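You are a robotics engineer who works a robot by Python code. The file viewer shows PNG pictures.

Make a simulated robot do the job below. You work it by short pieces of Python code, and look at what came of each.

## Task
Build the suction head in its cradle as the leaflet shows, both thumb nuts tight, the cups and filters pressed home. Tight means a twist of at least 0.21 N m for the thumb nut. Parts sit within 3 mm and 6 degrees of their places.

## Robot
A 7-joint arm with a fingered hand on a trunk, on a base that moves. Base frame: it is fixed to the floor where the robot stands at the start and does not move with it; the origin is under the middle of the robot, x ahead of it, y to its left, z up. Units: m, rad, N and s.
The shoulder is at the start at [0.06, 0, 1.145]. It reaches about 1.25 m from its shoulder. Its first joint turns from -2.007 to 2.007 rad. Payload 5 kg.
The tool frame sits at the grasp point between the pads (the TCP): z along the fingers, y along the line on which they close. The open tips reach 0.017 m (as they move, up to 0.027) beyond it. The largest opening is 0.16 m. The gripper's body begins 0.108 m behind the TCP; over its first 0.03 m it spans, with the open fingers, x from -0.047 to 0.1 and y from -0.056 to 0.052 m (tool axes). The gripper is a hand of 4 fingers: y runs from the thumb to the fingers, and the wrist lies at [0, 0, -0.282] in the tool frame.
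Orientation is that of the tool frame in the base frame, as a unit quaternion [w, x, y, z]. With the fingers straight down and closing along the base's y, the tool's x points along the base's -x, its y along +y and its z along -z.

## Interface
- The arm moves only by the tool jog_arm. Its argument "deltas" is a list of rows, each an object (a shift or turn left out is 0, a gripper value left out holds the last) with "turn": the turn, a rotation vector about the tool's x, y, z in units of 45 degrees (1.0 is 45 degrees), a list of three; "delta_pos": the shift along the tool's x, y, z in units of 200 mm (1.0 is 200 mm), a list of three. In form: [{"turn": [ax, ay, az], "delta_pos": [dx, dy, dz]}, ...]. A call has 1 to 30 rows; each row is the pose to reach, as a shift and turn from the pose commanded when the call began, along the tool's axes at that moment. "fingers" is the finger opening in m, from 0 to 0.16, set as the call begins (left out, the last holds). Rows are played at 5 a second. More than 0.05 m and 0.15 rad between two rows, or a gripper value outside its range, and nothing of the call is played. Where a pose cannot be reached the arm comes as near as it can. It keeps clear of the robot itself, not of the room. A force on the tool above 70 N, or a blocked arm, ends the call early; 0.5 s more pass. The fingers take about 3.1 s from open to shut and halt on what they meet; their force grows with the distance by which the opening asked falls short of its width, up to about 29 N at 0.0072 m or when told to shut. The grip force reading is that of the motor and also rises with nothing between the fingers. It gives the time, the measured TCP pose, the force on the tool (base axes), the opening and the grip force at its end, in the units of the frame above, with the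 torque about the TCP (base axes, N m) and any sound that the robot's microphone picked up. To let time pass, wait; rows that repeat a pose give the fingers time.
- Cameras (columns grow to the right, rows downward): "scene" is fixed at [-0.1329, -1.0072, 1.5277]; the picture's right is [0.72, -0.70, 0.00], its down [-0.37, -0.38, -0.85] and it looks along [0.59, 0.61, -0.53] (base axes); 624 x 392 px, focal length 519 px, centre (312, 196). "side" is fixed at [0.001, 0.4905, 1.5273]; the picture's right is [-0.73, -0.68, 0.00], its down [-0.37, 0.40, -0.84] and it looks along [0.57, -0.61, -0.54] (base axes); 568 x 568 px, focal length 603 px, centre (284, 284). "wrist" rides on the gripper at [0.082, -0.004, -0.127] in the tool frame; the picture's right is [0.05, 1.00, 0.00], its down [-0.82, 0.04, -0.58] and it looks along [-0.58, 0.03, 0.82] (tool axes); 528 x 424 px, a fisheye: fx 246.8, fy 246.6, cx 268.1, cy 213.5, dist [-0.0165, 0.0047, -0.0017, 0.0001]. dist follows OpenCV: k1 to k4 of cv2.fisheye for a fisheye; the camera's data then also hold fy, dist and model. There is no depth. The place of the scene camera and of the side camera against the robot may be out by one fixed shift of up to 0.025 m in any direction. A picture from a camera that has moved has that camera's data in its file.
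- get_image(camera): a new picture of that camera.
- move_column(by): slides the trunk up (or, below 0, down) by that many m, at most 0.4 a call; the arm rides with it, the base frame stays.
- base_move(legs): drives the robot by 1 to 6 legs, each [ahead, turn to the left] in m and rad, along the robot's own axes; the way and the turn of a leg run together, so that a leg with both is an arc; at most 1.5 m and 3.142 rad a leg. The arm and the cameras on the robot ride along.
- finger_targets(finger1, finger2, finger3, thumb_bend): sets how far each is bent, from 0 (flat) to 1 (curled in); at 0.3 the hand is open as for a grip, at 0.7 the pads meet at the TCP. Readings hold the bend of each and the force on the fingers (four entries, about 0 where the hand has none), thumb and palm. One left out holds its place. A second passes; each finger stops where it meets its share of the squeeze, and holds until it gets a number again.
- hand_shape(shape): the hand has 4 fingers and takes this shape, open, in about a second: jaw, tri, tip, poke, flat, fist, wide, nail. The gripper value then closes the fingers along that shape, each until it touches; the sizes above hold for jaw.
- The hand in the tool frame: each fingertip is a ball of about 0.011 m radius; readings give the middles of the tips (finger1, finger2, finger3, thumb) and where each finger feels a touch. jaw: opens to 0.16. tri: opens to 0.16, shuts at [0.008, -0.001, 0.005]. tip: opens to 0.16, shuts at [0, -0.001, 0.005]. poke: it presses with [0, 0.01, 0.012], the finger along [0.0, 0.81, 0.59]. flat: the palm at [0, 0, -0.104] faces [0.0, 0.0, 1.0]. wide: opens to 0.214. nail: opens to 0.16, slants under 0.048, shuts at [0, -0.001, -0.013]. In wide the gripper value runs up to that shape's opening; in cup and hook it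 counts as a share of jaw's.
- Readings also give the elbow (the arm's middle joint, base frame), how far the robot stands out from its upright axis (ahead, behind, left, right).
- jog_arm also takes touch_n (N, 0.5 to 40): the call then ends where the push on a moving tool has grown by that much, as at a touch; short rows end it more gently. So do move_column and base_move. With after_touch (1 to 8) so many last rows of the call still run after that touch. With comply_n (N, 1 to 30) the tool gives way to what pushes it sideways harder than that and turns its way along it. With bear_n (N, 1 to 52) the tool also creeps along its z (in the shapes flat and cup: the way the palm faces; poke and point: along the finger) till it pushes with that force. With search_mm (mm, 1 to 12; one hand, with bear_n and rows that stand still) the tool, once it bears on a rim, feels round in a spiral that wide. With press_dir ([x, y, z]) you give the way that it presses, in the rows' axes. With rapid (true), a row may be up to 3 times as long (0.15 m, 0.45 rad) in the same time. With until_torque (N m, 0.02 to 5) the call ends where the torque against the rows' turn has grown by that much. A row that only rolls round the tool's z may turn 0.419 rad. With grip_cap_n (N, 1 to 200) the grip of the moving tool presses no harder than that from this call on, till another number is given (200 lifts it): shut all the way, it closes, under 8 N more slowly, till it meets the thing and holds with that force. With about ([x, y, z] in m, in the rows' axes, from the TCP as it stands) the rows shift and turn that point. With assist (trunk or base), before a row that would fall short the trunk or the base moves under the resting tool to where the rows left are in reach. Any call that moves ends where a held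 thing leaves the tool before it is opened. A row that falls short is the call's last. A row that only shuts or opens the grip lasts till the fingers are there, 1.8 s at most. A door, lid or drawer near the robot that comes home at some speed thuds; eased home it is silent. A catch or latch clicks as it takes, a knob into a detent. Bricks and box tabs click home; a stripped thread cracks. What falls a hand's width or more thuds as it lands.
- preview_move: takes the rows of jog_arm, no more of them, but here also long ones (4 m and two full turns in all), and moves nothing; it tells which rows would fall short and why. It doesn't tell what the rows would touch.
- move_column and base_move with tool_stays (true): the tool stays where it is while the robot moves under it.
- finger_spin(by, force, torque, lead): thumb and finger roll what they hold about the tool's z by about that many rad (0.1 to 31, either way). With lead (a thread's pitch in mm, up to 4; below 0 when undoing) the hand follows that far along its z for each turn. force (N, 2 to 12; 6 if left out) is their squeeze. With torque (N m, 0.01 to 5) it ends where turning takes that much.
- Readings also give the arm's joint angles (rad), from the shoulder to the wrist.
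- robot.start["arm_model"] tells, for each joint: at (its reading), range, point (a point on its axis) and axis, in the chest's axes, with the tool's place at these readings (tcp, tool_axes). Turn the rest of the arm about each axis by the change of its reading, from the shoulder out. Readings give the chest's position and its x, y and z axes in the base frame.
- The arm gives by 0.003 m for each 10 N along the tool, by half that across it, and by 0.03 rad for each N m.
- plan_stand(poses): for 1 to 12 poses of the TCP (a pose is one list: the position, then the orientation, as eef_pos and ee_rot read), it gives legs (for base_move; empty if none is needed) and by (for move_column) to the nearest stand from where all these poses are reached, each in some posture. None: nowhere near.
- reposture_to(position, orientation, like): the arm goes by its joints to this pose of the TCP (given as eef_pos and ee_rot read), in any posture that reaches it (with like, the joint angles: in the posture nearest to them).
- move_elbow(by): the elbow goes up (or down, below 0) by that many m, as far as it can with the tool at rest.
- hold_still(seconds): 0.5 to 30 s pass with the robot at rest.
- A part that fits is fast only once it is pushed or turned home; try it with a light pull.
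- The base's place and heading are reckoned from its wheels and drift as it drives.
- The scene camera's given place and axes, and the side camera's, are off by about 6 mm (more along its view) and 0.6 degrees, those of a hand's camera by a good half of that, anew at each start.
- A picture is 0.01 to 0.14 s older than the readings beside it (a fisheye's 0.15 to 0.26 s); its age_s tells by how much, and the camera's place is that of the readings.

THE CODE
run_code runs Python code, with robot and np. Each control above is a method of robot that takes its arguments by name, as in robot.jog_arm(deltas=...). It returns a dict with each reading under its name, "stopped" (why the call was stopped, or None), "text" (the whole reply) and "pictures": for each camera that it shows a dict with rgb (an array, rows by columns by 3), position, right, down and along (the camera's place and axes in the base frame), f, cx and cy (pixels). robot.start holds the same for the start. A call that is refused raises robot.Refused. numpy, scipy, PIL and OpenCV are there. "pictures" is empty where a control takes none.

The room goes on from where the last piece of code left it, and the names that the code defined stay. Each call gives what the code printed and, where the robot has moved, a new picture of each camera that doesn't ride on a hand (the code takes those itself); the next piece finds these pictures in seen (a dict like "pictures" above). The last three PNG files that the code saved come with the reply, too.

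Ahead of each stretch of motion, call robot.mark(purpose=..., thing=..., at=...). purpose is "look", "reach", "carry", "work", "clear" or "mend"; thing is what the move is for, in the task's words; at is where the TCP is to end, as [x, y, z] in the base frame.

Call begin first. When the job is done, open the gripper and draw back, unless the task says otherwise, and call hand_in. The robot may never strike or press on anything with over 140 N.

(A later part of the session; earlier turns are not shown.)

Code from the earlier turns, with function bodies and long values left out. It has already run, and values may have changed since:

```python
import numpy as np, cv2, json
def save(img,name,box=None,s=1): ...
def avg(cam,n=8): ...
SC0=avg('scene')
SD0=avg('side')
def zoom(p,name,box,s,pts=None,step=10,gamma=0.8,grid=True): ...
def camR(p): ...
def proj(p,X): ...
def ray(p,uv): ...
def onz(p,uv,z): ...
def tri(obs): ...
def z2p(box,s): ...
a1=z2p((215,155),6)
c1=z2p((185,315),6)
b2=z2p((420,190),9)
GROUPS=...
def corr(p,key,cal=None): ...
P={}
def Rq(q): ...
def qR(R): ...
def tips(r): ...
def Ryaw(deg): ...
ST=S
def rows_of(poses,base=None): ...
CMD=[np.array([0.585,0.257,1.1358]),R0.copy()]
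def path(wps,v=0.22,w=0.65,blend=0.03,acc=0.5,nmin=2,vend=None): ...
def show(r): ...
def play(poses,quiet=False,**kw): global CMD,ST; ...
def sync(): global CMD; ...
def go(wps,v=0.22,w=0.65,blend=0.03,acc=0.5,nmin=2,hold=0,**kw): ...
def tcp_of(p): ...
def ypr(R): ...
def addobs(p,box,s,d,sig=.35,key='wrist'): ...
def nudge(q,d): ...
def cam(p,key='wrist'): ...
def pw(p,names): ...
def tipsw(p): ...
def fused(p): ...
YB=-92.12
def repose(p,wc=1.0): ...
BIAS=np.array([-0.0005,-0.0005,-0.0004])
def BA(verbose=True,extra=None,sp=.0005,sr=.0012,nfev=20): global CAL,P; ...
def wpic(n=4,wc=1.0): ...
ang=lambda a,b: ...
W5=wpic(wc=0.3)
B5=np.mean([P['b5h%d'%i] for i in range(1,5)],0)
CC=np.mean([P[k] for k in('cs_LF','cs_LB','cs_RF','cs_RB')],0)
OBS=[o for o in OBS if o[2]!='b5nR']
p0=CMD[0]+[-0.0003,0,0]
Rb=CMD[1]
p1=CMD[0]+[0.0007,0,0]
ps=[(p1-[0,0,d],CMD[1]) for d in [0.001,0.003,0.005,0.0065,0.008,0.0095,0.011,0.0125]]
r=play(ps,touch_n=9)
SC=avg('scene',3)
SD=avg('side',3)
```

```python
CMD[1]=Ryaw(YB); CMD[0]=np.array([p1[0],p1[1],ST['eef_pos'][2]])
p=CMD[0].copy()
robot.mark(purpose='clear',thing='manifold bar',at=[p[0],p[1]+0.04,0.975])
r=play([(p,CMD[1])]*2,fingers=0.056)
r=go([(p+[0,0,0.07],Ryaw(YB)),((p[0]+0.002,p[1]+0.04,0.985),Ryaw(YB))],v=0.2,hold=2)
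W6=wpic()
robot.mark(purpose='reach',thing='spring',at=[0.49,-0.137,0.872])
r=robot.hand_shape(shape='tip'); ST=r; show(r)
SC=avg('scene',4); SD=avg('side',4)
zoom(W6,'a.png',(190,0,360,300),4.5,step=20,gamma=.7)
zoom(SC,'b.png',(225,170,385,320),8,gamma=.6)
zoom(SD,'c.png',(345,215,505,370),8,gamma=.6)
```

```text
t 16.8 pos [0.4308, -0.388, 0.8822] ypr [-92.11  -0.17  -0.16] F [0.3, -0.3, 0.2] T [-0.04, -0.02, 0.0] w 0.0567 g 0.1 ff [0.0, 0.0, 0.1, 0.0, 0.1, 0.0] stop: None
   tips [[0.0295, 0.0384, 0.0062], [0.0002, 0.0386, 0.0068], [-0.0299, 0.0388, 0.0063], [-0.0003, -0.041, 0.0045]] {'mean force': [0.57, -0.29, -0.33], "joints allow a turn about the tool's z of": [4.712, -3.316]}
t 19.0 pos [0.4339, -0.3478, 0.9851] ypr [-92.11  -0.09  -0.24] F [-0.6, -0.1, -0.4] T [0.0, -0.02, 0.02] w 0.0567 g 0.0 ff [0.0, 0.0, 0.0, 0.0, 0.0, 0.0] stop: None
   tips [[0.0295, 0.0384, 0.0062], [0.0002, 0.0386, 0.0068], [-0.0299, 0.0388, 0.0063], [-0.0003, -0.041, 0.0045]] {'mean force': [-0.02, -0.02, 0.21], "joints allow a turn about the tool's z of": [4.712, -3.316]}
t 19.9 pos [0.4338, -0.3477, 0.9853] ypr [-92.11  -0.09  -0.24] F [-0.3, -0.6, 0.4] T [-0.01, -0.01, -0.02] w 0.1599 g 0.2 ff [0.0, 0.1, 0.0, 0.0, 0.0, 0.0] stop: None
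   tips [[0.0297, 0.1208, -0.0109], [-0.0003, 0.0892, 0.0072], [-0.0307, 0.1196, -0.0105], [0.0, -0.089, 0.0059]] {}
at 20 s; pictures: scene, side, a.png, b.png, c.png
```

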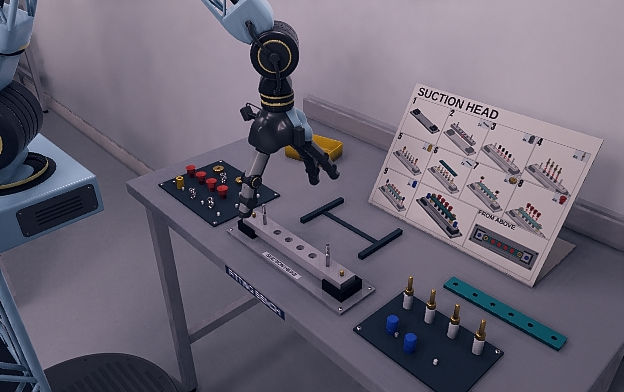

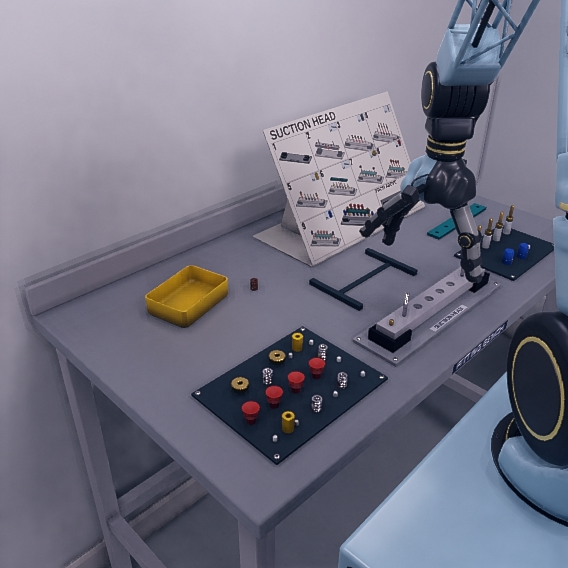

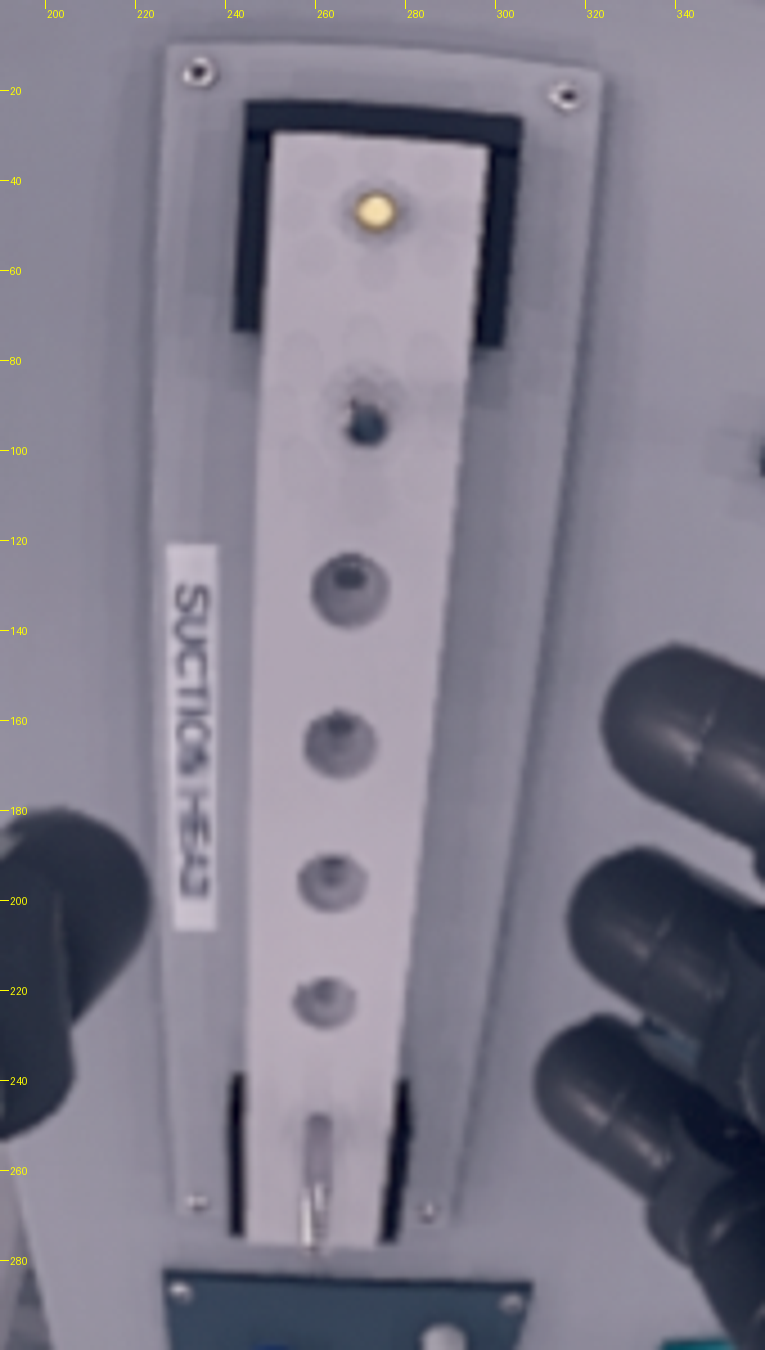

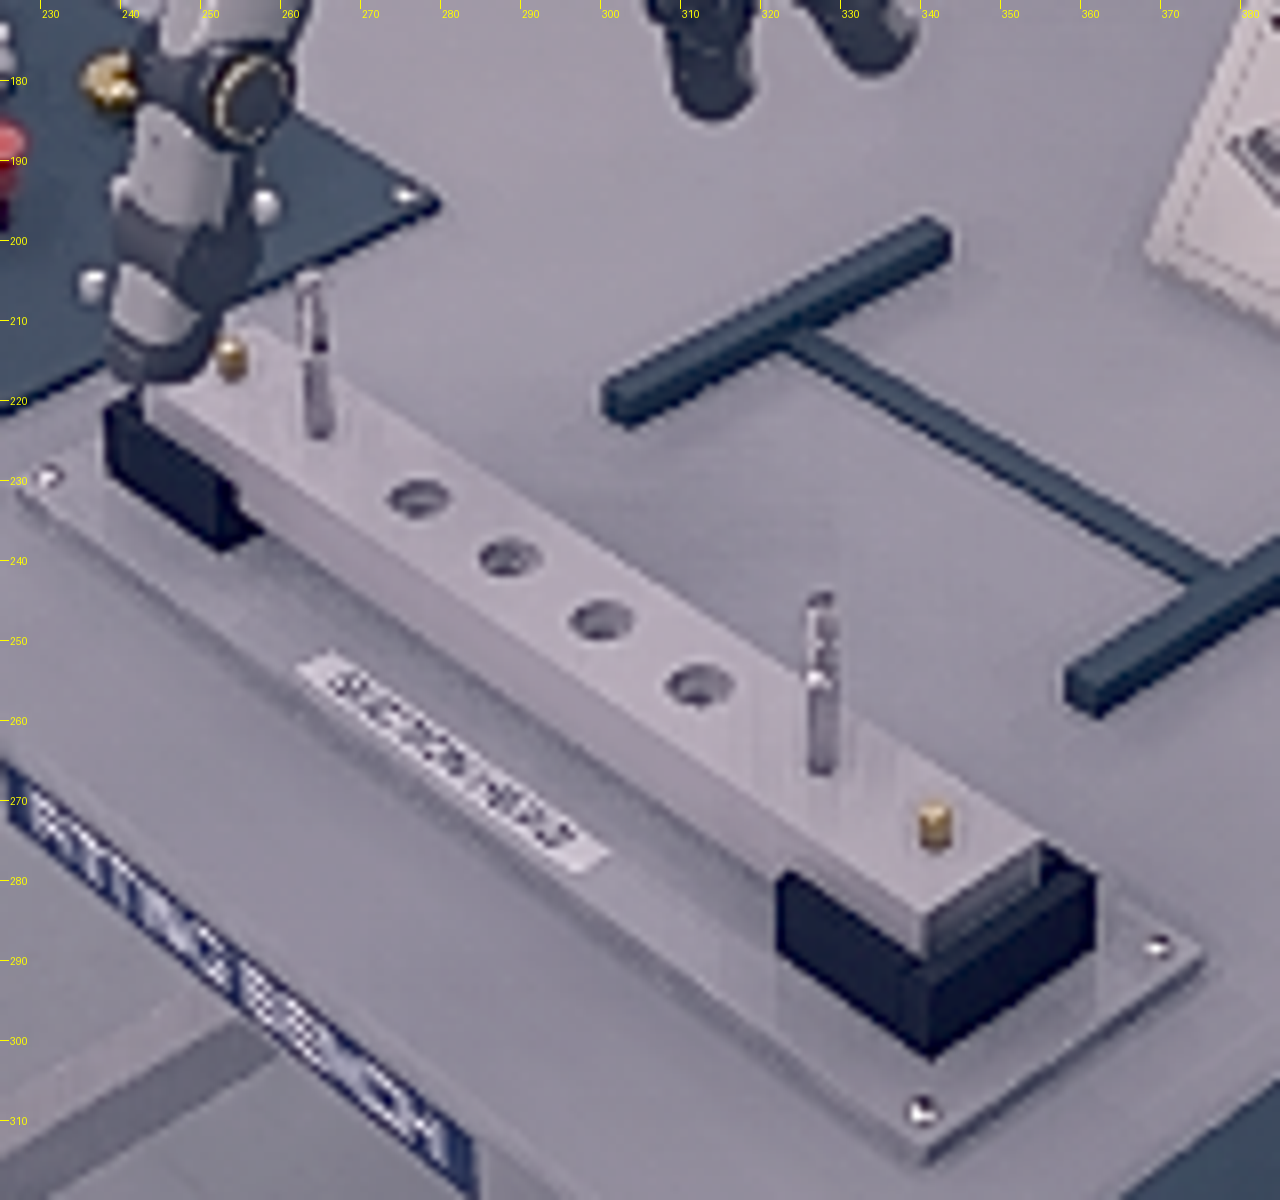

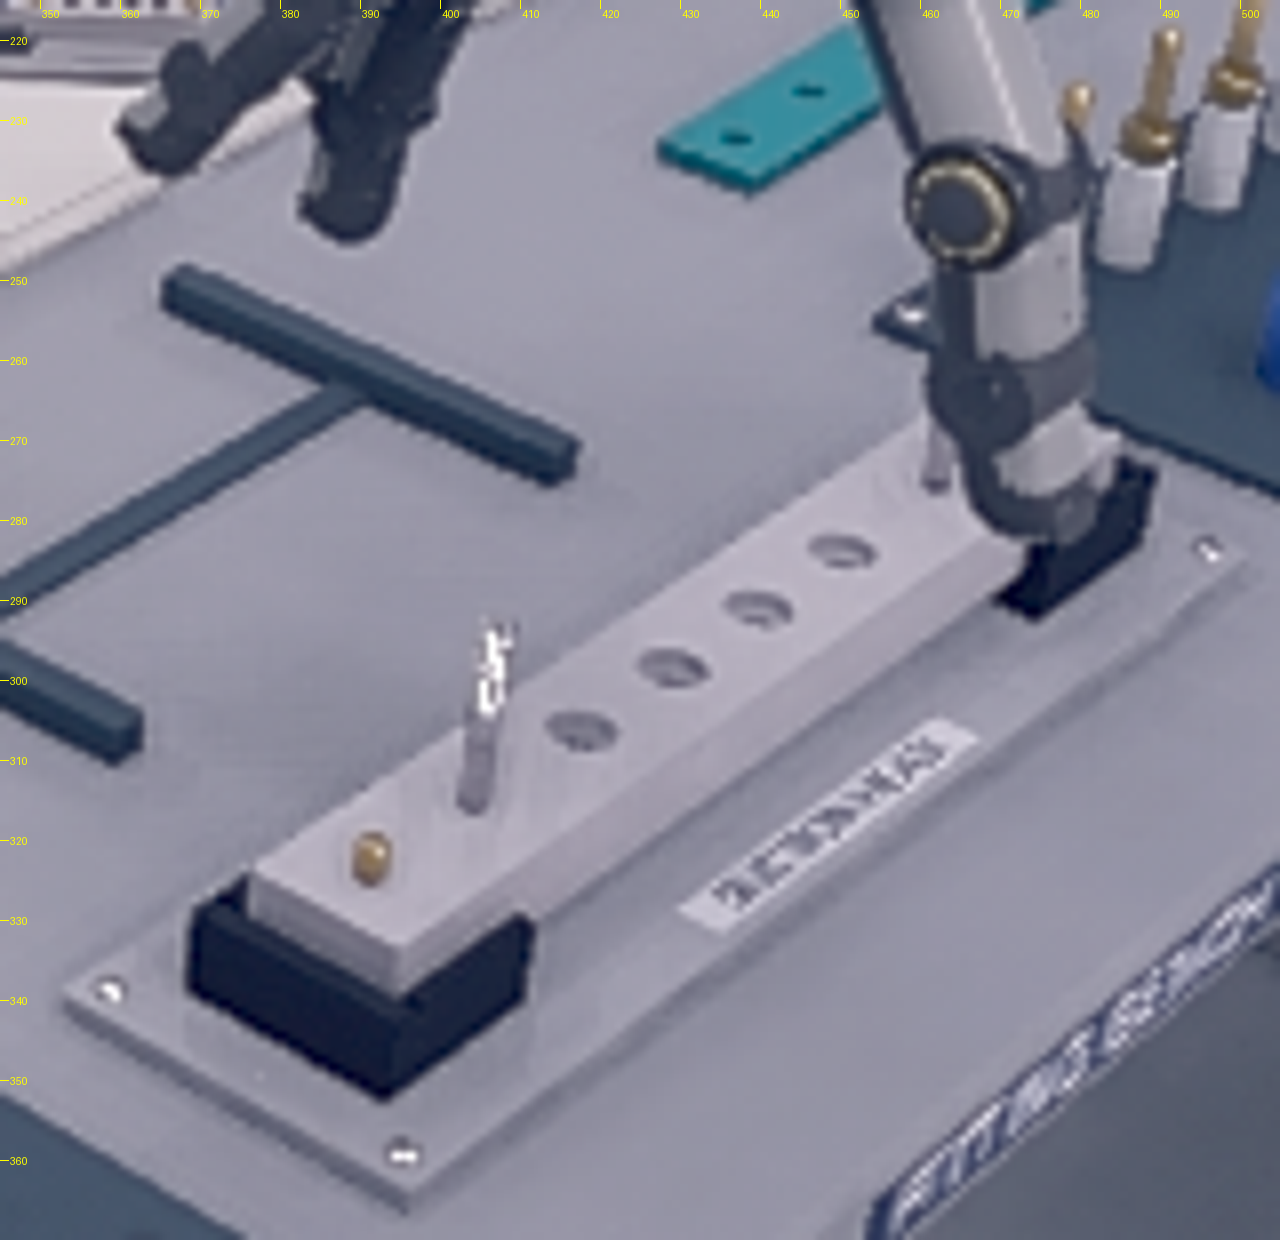

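```python
addobs(SC0,(225,170),8,dict(H1=(419,498),H2=(510,556),H3=(601,620),H4=(699,685),NR=(935,815,.6),NL=(231,347,.6),SLt=(309,278,.8),SRt=(821,600,.6),SLb=(319,432,.8),SRb=(821,767,.8),MRF=(930,915,.6),MRB=(1042,840,.7)),key='scene')
addobs(SD0,(345,215),8,dict(H1=(582,731),H2=(673,668),H3=(758,609),H4=(842,551),NL=(372,846,.6),SLb=(473,805,.8),SRb=(936,486,.8),SLt=(501,630,1),MLF=(402,951,.6),MLB=(249,873,.7)),key='side')
addobs(W6,(190,0),4.5,dict(H1=(350,591),H2=(340.5,745),H3=(332,883),H4=(324.5,1003),NL=(376,211),SLt=(367,427,.5),SRb=(319,1124,.8),cs_LF=(199,72),cs_LB=(567,95),cs_RF=(197,1202),cs_RB=(429,1211),rs_LF=(180,1291),rs_LB=(512,1302),MLF=(272,131,.6),MLB=(489,146,.6),MRF=(246,1243,.7),MRB=(378,1247,.7),kL_LF=(246,100,.6),kL_LB=(523,118,.6)))
GROUPS+=[['NL','NR'],['SLt','SRt']]
s=BA()
for k in ['H1','H2','H3','H4','NL','NR','SLt','SRt','SLb','SRb','MLF','MLB','MRF','MRB','cs_LF','kL_LF','spr1','spr2','spr3','spr4','cup4','sp2','nut2']: print(k,P[k])
```

```text
{'scene': array([ 0.0012,  0.0001, -0.003 ,  0.0087,  0.0071,  0.0109]), 'side': array([-0.0004,  0.0018, -0.0024,  0.0006, -0.0018, -0.007 ]), 'wrist': array([-0.0031,  0.0008,  0.0029,  0.0051,  0.0074, -0.0038]), 'shift': array([-0.0054,  0.0005, -0.0108])} rms 0.7502423800764884
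[[-0.1 -0.  -0.  -0.1  0.1 -0.1]
 [-0.4 -0.8 -0.8  0.9 -0.5 -0.9]
 [-2.2  4.   1.2  3.8 -0.2  1.8]
 [ 0.4 -0.3 -0.1 -0.1 -0.2  0.1]
 [-0.2  0.  -0.5  1.5  0.3 -0.3]
 [ 0.1  0.   1.  -1.6 -0.2  0.5]]
  res wrist f2_0 [0.5359 3.7164]
  res wrist f2_1 [-0.3462  1.4831]
  res wrist f2_2 [0.2516 1.3905]
  res scene NR [-0.0231  9.3996]
  res side NL [ 0.4363 -1.3894]
H1 [ 0.4313 -0.332   0.8843]
H2 [ 0.43   -0.3678  0.8847]
H3 [ 0.4286 -0.4036  0.8845]
H4 [ 0.4271 -0.4395  0.8846]
NL [ 0.4343 -0.2524  0.8956]
NR [ 0.4018 -0.5398  0.8958]
SLt [ 0.4331 -0.2904  0.9325]
SRt [ 0.4267 -0.4803  0.9325]
SLb [ 0.4329 -0.2901  0.8844]
SRb [ 0.4258 -0.4823  0.8844]
MLF [ 0.4144 -0.235   0.8842]
MLB [ 0.4557 -0.2366  0.883 ]
MRF [ 0.4037 -0.5359  0.8844]
MRB [ 0.4442 -0.5366  0.8835]
cs_LF [ 0.396 -0.215  0.851]
kL_LF [ 0.4088 -0.2263  0.8733]
spr1 [ 0.4182 -0.0354  0.8706]
spr2 [ 0.4233 -0.1026  0.8706]
spr3 [ 0.5161 -0.0274  0.8706]
spr4 [ 0.4918 -0.1356  0.8706]
cup4 [ 0.4675 -0.0917  0.8766]
sp2 [ 0.5383 -0.1234  0.8757]
nut2 [ 0.5381 -0.0725  0.864 ]
at 20 s; pictures: none, as the robot has not moved
```

```python
OBS=[o for o in OBS if o[2]!='NR']; P.pop('NR'); GROUPS=[g for g in GROUPS if 'NR' not in g]
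GROUPS.append(['H1','H2','H3','H4','MLF','MLB','MRF','MRB','SLb','SRb'])
s=BA(nfev=30)
for k in ['H1','H2','H3','H4','NL','SLt','SRt','spr1','spr2','spr3','spr4']: print(k,P[k])
q=P['spr4']
robot.mark(purpose='reach',thing='spring',at=[q[0],q[1],0.872])
r=go([((q[0]-0.008,q[1]-0.035,0.985),Ryaw(-105)),((q[0],q[1],0.96),Ryaw(-108)),((q[0],q[1],0.912),Ryaw(-108))],v=0.16,fingers=0.028,hold=2)
W7=wpic(); SC=avg('scene',4); SD=avg('side',4)
zoom(W7,'a.png',(130,0,450,300),4,pts=pw(W7,list(P)),step=20,gamma=.7)
zoom(SC,'b.png',(190,90,310,220),8,gamma=.6)
zoom(SD,'c.png',(240,220,400,390),7,gamma=.6)
```

```text
{'scene': array([ 0.0012,  0.0001, -0.0031,  0.0084,  0.0069,  0.0111]), 'side': array([-0.0005,  0.0022, -0.002 ,  0.0008, -0.0013, -0.0071]), 'wrist': array([-0.0032,  0.0009,  0.0029,  0.0051,  0.0073, -0.0037]), 'shift': array([-0.005 ,  0.0006, -0.0106])} rms 0.41791350853780534
[[-0.1 -0.  -0.  -0.1  0.1 -0.2]
 [-0.4 -0.8 -0.9  0.8 -0.4 -0.9]
 [-2.2  4.   1.2  3.6 -0.1  1.7]
 [ 0.3 -0.3 -0.1 -0.1 -0.2  0.1]
 [-0.2  0.  -0.5  1.4  0.3 -0.2]
 [ 0.1  0.   1.  -1.7 -0.2  0.6]]
  res wrist f2_0 [0.5451 3.7144]
  res wrist f2_1 [-0.3294  1.4521]
  res wrist f2_2 [0.2723 1.3514]
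H1 [ 0.4313 -0.3319  0.8845]
H2 [ 0.43   -0.3679  0.8845]
H3 [ 0.4286 -0.4037  0.8845]
H4 [ 0.4271 -0.4396  0.8845]
NL [ 0.4344 -0.2522  0.8929]
SLt [ 0.4331 -0.2903  0.9326]
SRt [ 0.4267 -0.4804  0.9326]
spr1 [ 0.4181 -0.0354  0.8706]
spr2 [ 0.4233 -0.1026  0.8706]
spr3 [ 0.516  -0.0274  0.8707]
spr4 [ 0.4918 -0.1357  0.8706]
t 23.0 pos [0.491, -0.1352, 0.9109] ypr [-107.82    0.      0.  ] F [-0.2, 0.4, 0.0] T [-0.01, 0.0, -0.03] w 0.028 g 0.1 ff [0.0, 0.0, 0.1, 0.1, 0.0, 0.0] stop: None
   tips [[0.0294, 0.1221, -0.012], [0.0001, 0.0231, 0.0053], [-0.0304, 0.1223, -0.0121], [0.0, -0.0266, 0.0039]] {'mean force': [0.04, -0.33, -0.29], "joints allow a turn about the tool's z of": [4.014, -4.189]}
at 23 s; pictures: scene, side, a.png, b.png, c.png
```

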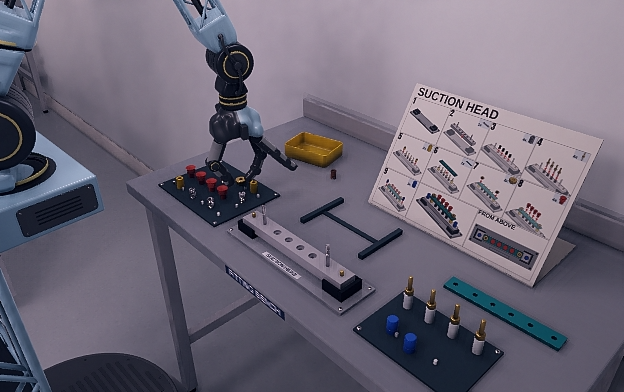

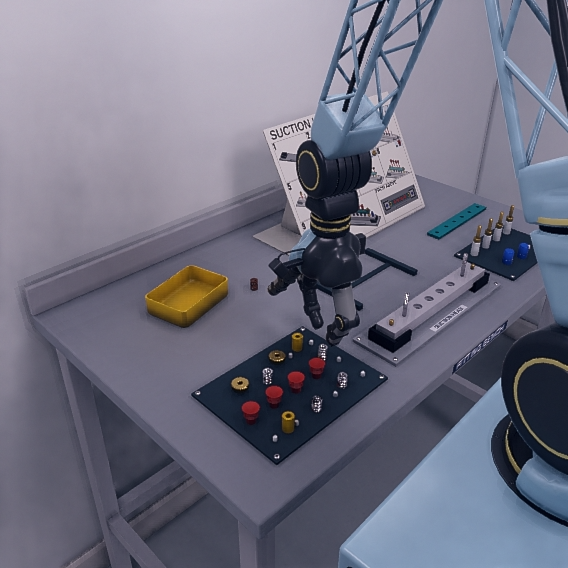

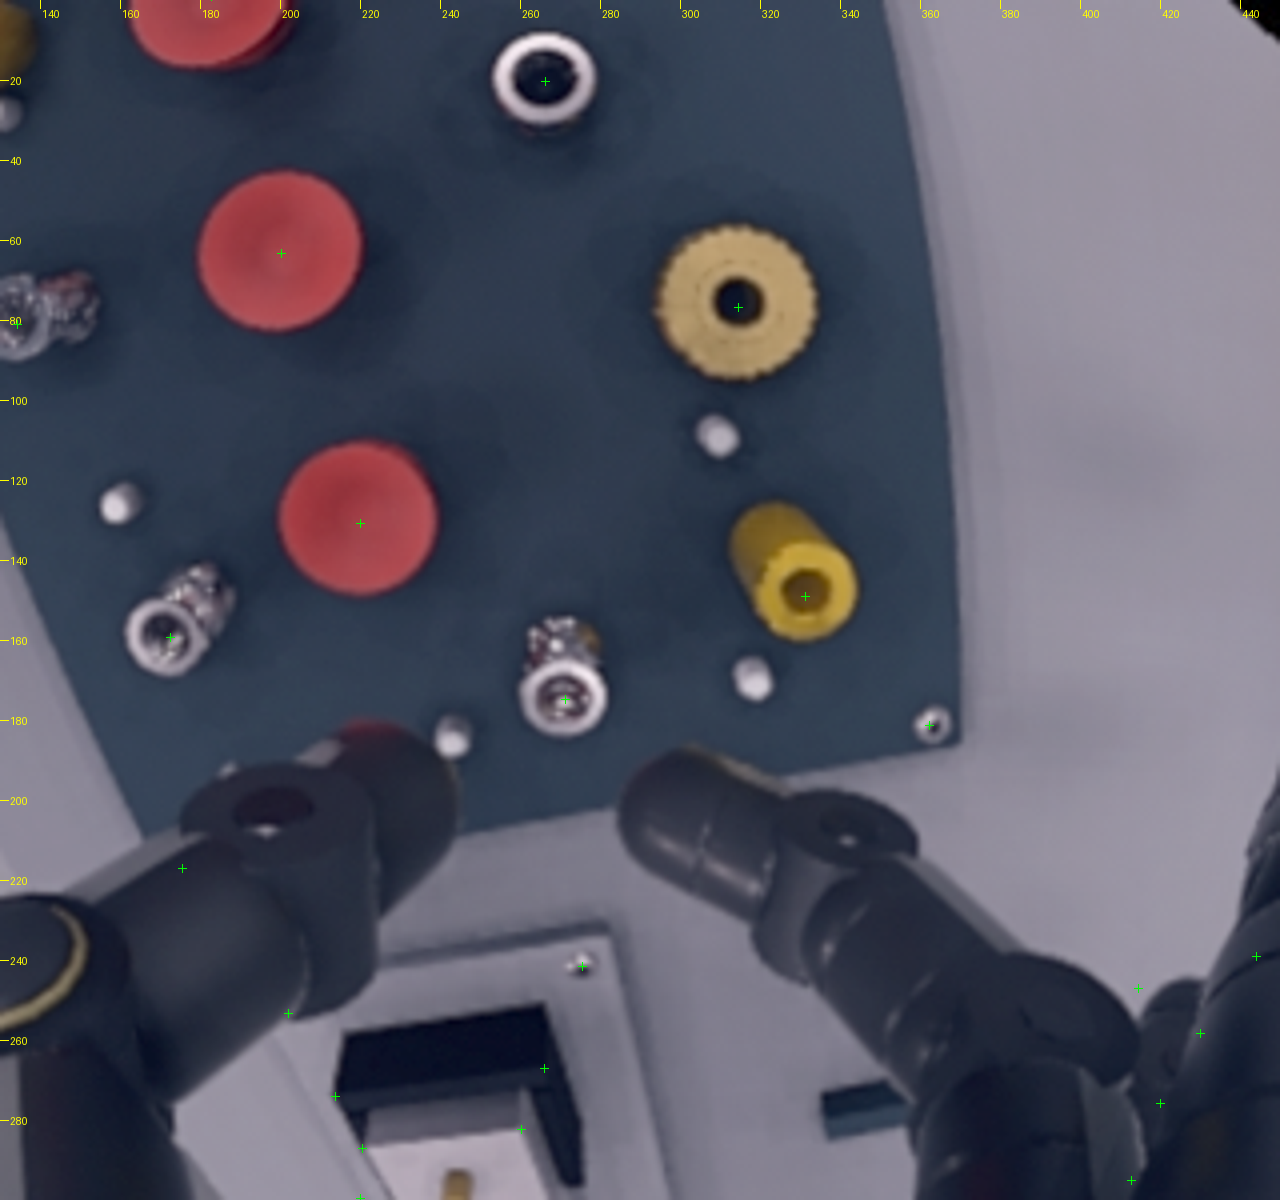

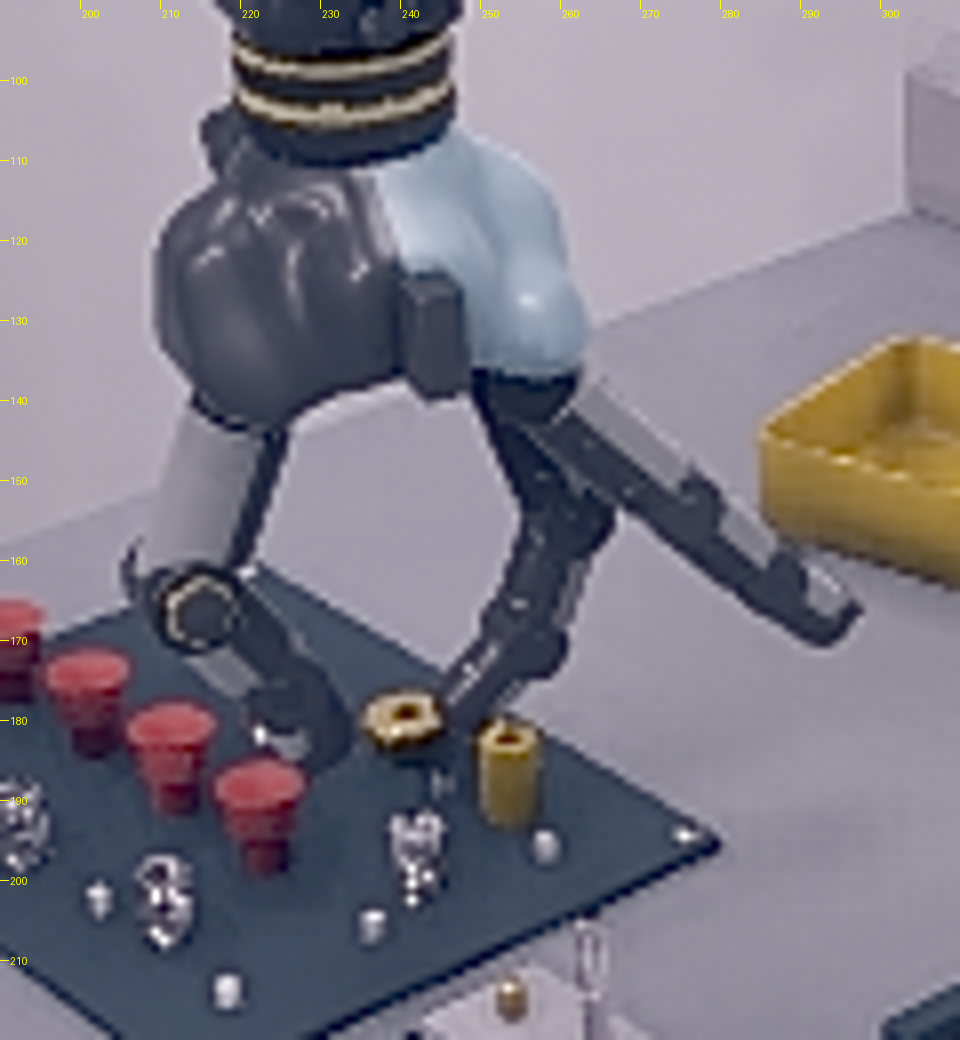

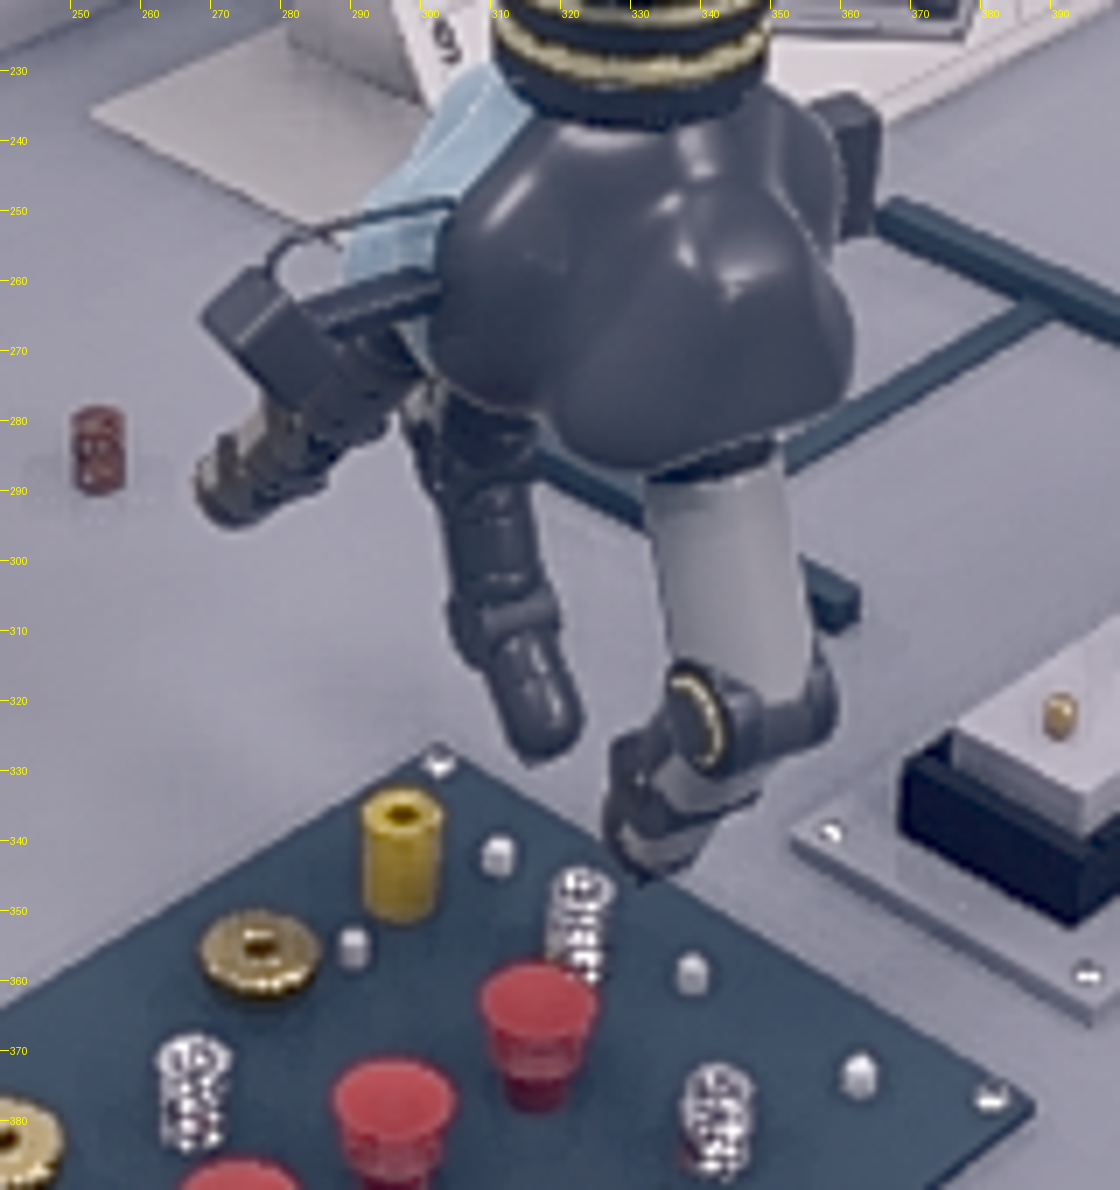

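```python
addobs(W7,(130,0),4,dict(spr3=(544,79),cup3=(280,250),cup4=(358,517),nut2=(738,301),sp2=(806,591),spr4=(563,698),spr2=(166,636),spr1=(14,317,.6),ls_RB=(932,724),cs_LB=(581,964)))
s=BA(nfev=25)
t,R=W7['tcp']
def ontoolx(p,uv,x,t=t,R=R):
    o=R.T@(p['position']-t); d=R.T@ray(p,uv); return o+d*(x-o[0])/d[0]
f=z2p((190,90),8); g=z2p((130,0),4); h=z2p((240,220),7)
sc,sd=cam(SC0,'scene'),cam(SD0,'side')
print('thumb MCP',ontoolx(sc,f(200,612),-0.017),R.T@(tri([(sd,h(693,720)),(cam(W7),g(8,965))])[0]-t))
print('thumb IP',ontoolx(sc,f(290,715),-0.015),ontoolx(cam(W7),g(275,808),0.015))
print('PIP',ontoolx(sc,f(582,522),-0.013),ontoolx(cam(W7),g(1055,1025),0.013))
print('DIP',ontoolx(sc,f(540,650),-0.012),ontoolx(cam(W7),g(848,828),0.012))
print('tip',ontoolx(cam(W7),g(688,820),0),'thumb',ontoolx(cam(W7),g(378,800),0))
print('free tip',ontoolx(sc,f(825,620),-0.03),'free mcp',ontoolx(sc,f(530,385),-0.03))
for k in ['spr1','spr2','spr3','spr4','cup1','cup2','cup3','cup4','nut1','nut2','sp1','sp2']: print(k,P[k])
cw=cam(W7)
def dia(p,a,b,z): return np.linalg.norm(onz(p,a,z)-onz(p,b,z))
print('spring OD',dia(cw,g(493,79),g(597,79),P['spr3'][2]),'ID',dia(cw,g(513,79),g(578,79),P['spr3'][2]))
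print('cup',dia(cw,g(278,517),g(438,517),P['cup4'][2]),'nut',dia(cw,g(656,301),g(818,301),P['nut2'][2]),dia(cw,g(713,301),g(764,301),P['nut2'][2]),'spacer',dia(cw,g(755,591),g(857,591),P['sp2'][2]),dia(cw,g(781,591),g(831,591),P['sp2'][2]))
PEG=[onz(sd,c1(*u),0.8555) for u in [(758,155),(633,235),(924,255),(1067,345),(903,466),(668,637),(541,728)]]
print(np.array(PEG), tri([(sd,c1(758,153)),(cw,g(755,680))]))
```

```text
{'scene': array([ 0.0014,  0.0004, -0.0036,  0.0088,  0.007 ,  0.0109]), 'side': array([-0.0007,  0.0022, -0.0028,  0.001 , -0.0014, -0.0068]), 'wrist': array([-0.0028,  0.0008,  0.0033,  0.0049,  0.0069, -0.004 ]), 'shift': array([-0.0051,  0.0006, -0.0109])} rms 0.4284156788951024
[[-0.1 -0.  -0.  -0.1  0.1 -0.2]
 [-0.5 -0.6 -0.6  1.1 -0.5 -1.1]
 [-2.2  4.2  1.3  3.7 -0.3  1.6]
 [ 0.3 -0.2 -0.1 -0.1 -0.2  0.1]
 [-0.3  0.1 -0.5  1.4  0.3 -0.3]
 [ 0.   0.2  1.3 -1.1 -0.1  0.6]
 [ 0.  -0.3 -0.1 -0.2 -0.   0.1]]
  res wrist f2_0 [0.4506 3.672 ]
  res wrist f2_1 [-0.4273  1.516 ]
  res wrist f2_2 [0.172  1.4372]
thumb MCP [-0.017  -0.061  -0.0552] [ 0.0132 -0.0598 -0.0548]
thumb IP [-0.015  -0.0379 -0.0148] [ 0.015  -0.0358 -0.0251]
PIP [-0.013   0.0558 -0.0535] [ 0.013   0.0526 -0.0571]
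DIP [-0.012   0.0405 -0.0144] [ 0.012   0.0378 -0.0186]
tip [ 0.      0.0198 -0.    ] thumb [ 0.     -0.0273  0.0014]
free tip [-0.03    0.1249 -0.0117] free mcp [-0.03    0.0364 -0.1088]
spr1 [ 0.4183 -0.0349  0.8704]
spr2 [ 0.4231 -0.1027  0.8704]
spr3 [ 0.5163 -0.0276  0.8704]
spr4 [ 0.4918 -0.1358  0.8704]
cup1 [0.473  0.0523 0.8763]
cup2 [0.4713 0.0045 0.8764]
cup3 [ 0.4696 -0.0436  0.8763]
cup4 [ 0.4678 -0.0913  0.8764]
nut1 [0.5337 0.0173 0.8638]
nut2 [ 0.5383 -0.0722  0.8639]
sp1 [0.4219 0.0257 0.8756]
sp2 [ 0.5386 -0.1232  0.8755]
spring OD 0.016094310433492773 ID 0.010053977291681632
cup 0.027325218036299587 nut 0.02791384532348775 0.00877557915421188 spacer 0.01858441823098961 0.00910323746920696
[[ 0.5289 -0.1494  0.8555]
 [ 0.5306 -0.0973  0.8555]
 [ 0.4651 -0.1476  0.8555]
 [ 0.4126 -0.1448  0.8555]
 [ 0.415  -0.0768  0.8555]
 [ 0.4187  0.011   0.8555]
 [ 0.4208  0.0543  0.8555]] (array([ 0.5287, -0.1483,  0.8567]), [array([-0.3,  0.1]), array([-0.2,  0.7])])
at 23 s; pictures: none, as the robot has not moved
```

```python
ZT=0.8475
OB={**{k:(P[k][:2].copy(),0.008,P[k][2]) for k in('spr1','spr2','spr3','spr4')},**{k:(P[k][:2].copy(),0.0137,P[k][2]) for k in('cup1','cup2','cup3','cup4')},
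    **{k:(P[k][:2].copy(),0.014,P[k][2]) for k in('nut1','nut2')},**{k:(P[k][:2].copy(),0.0093,P[k][2]) for k in('sp1','sp2')},**{'peg%d'%i:(p[:2],0.004,0.857) for i,p in enumerate(PEG)},
    'SL':(P['SLt'][:2].copy(),0.004,0.933),'pocketL':(np.array([0.435,-0.252]),0.038,0.885)}
def hand_pts(w):
    a=(w-0.028)/2
    ch=[[((0,0.0235+a,0.0055),.011),((0,0.039+a*.95,-0.0165),.013),((0,0.054+a*.6,-0.055),.014)],
        [((0,-0.0266-a,0.004),.013),((0,-0.037-a*.95,-0.02),.0145),((0,-0.06-a*.6,-0.055),.017)]]+[[((x,0.122,-0.012),.011),((x,0.036,-0.109),.013)] for x in(.03,-.03)]
    o=[]
    for c in ch:
        for (p,r),(q,s) in zip(c[:-1],c[1:]):
            for t in np.linspace(0,1,10): o.append(np.r_[(1-t)*np.array(p)+t*np.array(q),(1-t)*r+t*s])
    return np.array(o)
def clear(p,yaw,w,skip=(),ob=None):
    H=hand_pts(w); X=np.array(p)+H[:,:3]@Ryaw(yaw).T; best=(9,None)
    for k,(c,r,z) in (ob or OB).items():
        if k in skip: continue
        d=np.hypot(np.maximum(np.linalg.norm(X[:,:2]-c,axis=1)-r,0),np.maximum(X[:,2]-z,0))-H[:,3]
        if d.min()<best[0]: best=(d.min(),k)
    return best
gone=[]
for k in('spr4','spr2','spr3','spr1'):
    gone.append(k); print(k,[(y,round(clear(P[k],y,0.026,gone)[0]*1000,1)) for y in range(-160,1,6)])
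print(proj(cam(W7),t+np.array([[0,0.0231,0.0053],[0,-0.0266,0.0039],[0,-0.0007,0.005]])@R.T))
def over(xy,yaw,z,dy=-0.001,dx=0):
    Rr=Ryaw(yaw); return np.r_[xy[:2],z]-Rr@[dx,dy,0]-BIAS
g0=over(P['spr4'],-108,0.8700)
robot.mark(purpose='reach',thing='spring',at=g0.tolist())
r=go([(g0+[0,0,0.012],Ryaw(-108)),(g0,Ryaw(-108))],v=0.08,hold=2)
W8=wpic()
r=play([(g0,Ryaw(-108))]*3,fingers=0.0,grip_cap_n=10)
W9=wpic()
zoom(W8,'a.png',(200,140,340,260),8,pts=pw(W8,['spr4']),gamma=.7)
zoom(W9,'b.png',(200,140,340,260),8,pts=pw(W9,['spr4']),gamma=.7)
```

```text
spr4 [(-160, np.float64(-6.6)), (-154, np.float64(-7.3)), (-148, np.float64(-7.2)), (-142, np.float64(-6.4)), (-136, np.float64(-4.8)), (-130, np.float64(-2.7)), (-124, np.float64(-0.1)), (-118, np.float64(2.8)), (-112, np.float64(4.1)), (-106, np.float64(4.2)), (-100, np.float64(2.3)), (-94, np.float64(-0.5)), (-88, np.float64(-2.7)), (-82, np.float64(-4.1)), (-76, np.float64(-4.8)), (-70, np.float64(-4.5)), (-64, np.float64(-3.6)), (-58, np.float64(-3.5)), (-52, np.float64(-2.9)), (-46, np.float64(-1.7)), (-40, np.float64(-0.0)), (-34, np.float64(1.9)), (-28, np.float64(2.9)), (-22, np.float64(4.3)), (-16, np.float64(5.7)), (-10, np.float64(-2.8)), (-4, np.float64(-4.4))]
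spr2 [(-160, np.float64(-11.0)), (-154, np.float64(-11.0)), (-148, np.float64(-8.5)), (-142, np.float64(-2.0)), (-136, np.float64(-0.5)), (-130, np.float64(1.4)), (-124, np.float64(3.5)), (-118, np.float64(-3.6)), (-112, np.float64(-4.1)), (-106, np.float64(-1.3)), (-100, np.float64(-4.3)), (-94, np.float64(-6.9)), (-88, np.float64(-8.7)), (-82, np.float64(-10.2)), (-76, np.float64(-10.7)), (-70, np.float64(-10.2)), (-64, np.float64(-8.9)), (-58, np.float64(-7.1)), (-52, np.float64(-4.6)), (-46, np.float64(-3.2)), (-40, np.float64(-5.0)), (-34, np.float64(-5.0)), (-28, np.float64(-0.1)), (-22, np.float64(1.3)), (-16, np.float64(-4.9)), (-10, np.float64(-5.0)), (-4, np.float64(-4.6))]
spr3 [(-160, np.float64(0.2)), (-154, np.float64(-0.1)), (-148, np.float64(0.1)), (-142, np.float64(-0.6)), (-136, np.float64(-2.2)), (-130, np.float64(-3.1)), (-124, np.float64(-3.2)), (-118, np.float64(-2.7)), (-112, np.float64(-1.5)), (-106, np.float64(0.4)), (-100, np.float64(-0.4)), (-94, np.float64(-3.1)), (-88, np.float64(-5.4)), (-82, np.float64(-7.1)), (-76, np.float64(-8.1)), (-70, np.float64(-8.4)), (-64, np.float64(-7.9)), (-58, np.float64(-6.6)), (-52, np.float64(-4.7)), (-46, np.float64(-2.3)), (-40, np.float64(0.5)), (-34, np.float64(-0.2)), (-28, np.float64(-1.0)), (-22, np.float64(-1.4)), (-16, np.float64(-1.2)), (-10, np.float64(-0.5)), (-4, np.float64(0.7))]
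spr1 [(-160, np.float64(8.9)), (-154, np.float64(10.7)), (-148, np.float64(11.0)), (-142, np.float64(5.3)), (-136, np.float64(6.3)), (-130, np.float64(3.0)), (-124, np.float64(0.1)), (-118, np.float64(-2.4)), (-112, np.float64(-4.3)), (-106, np.float64(-5.5)), (-100, np.float64(-6.0)), (-94, np.float64(-5.6)), (-88, np.float64(-4.5)), (-82, np.float64(-2.7)), (-76, np.float64(-0.2)), (-70, np.float64(2.7)), (-64, np.float64(5.9)), (-58, np.float64(5.0)), (-52, np.float64(2.5)), (-46, np.float64(-0.1)), (-40, np.float64(2.4)), (-34, np.float64(8.6)), (-28, np.float64(6.2)), (-22, np.float64(0.9)), (-16, np.float64(0.3)), (-10, np.float64(2.8)), (-4, np.float64(2.6))]
[[306.2479 200.6637]
 [226.2628 197.947 ]
 [268.294  198.9285]]
t 24.4 pos [0.4915, -0.1364, 0.869] ypr [-107.82    0.      0.  ] F [1.1, 0.2, 0.2] T [0.01, 0.01, -0.02] w 0.0279 g 0.1 ff [0.0, 0.0, 0.0, 0.1, 0.1, 0.0] stop: None
   tips [[0.0292, 0.1235, -0.0131], [0.0, 0.0243, 0.0057], [-0.0304, 0.1223, -0.0121], [0.0, -0.0266, 0.0039]] {'mean force': [0.12, -0.02, -0.16], "joints allow a turn about the tool's z of": [4.189, -4.189]}
t 26.6 pos [0.4916, -0.1364, 0.8691] ypr [-107.82    0.      0.  ] F [0.2, -0.4, 0.5] T [0.02, -0.01, -0.03] w 0.0115 g 9.5 ff [0.0, 8.8, 0.0, 0.0, 8.7, 0.0] stop: None
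   tips [[0.0307, 0.1005, 0.0038], [0.0002, 0.0152, 0.0058], [-0.0302, 0.1027, 0.001], [-0.0005, -0.0178, 0.0033]] {'mean force': [-0.19, 0.11, 0.24], 'touch': [None, [-0.0001, 0.0075, 0.0059], None, [-0.0008, -0.0082, 0.0043]], "joints allow a turn about the tool's z of": [4.189, -4.189]}
at 27 s; pictures: scene, side, a.png, b.png
```

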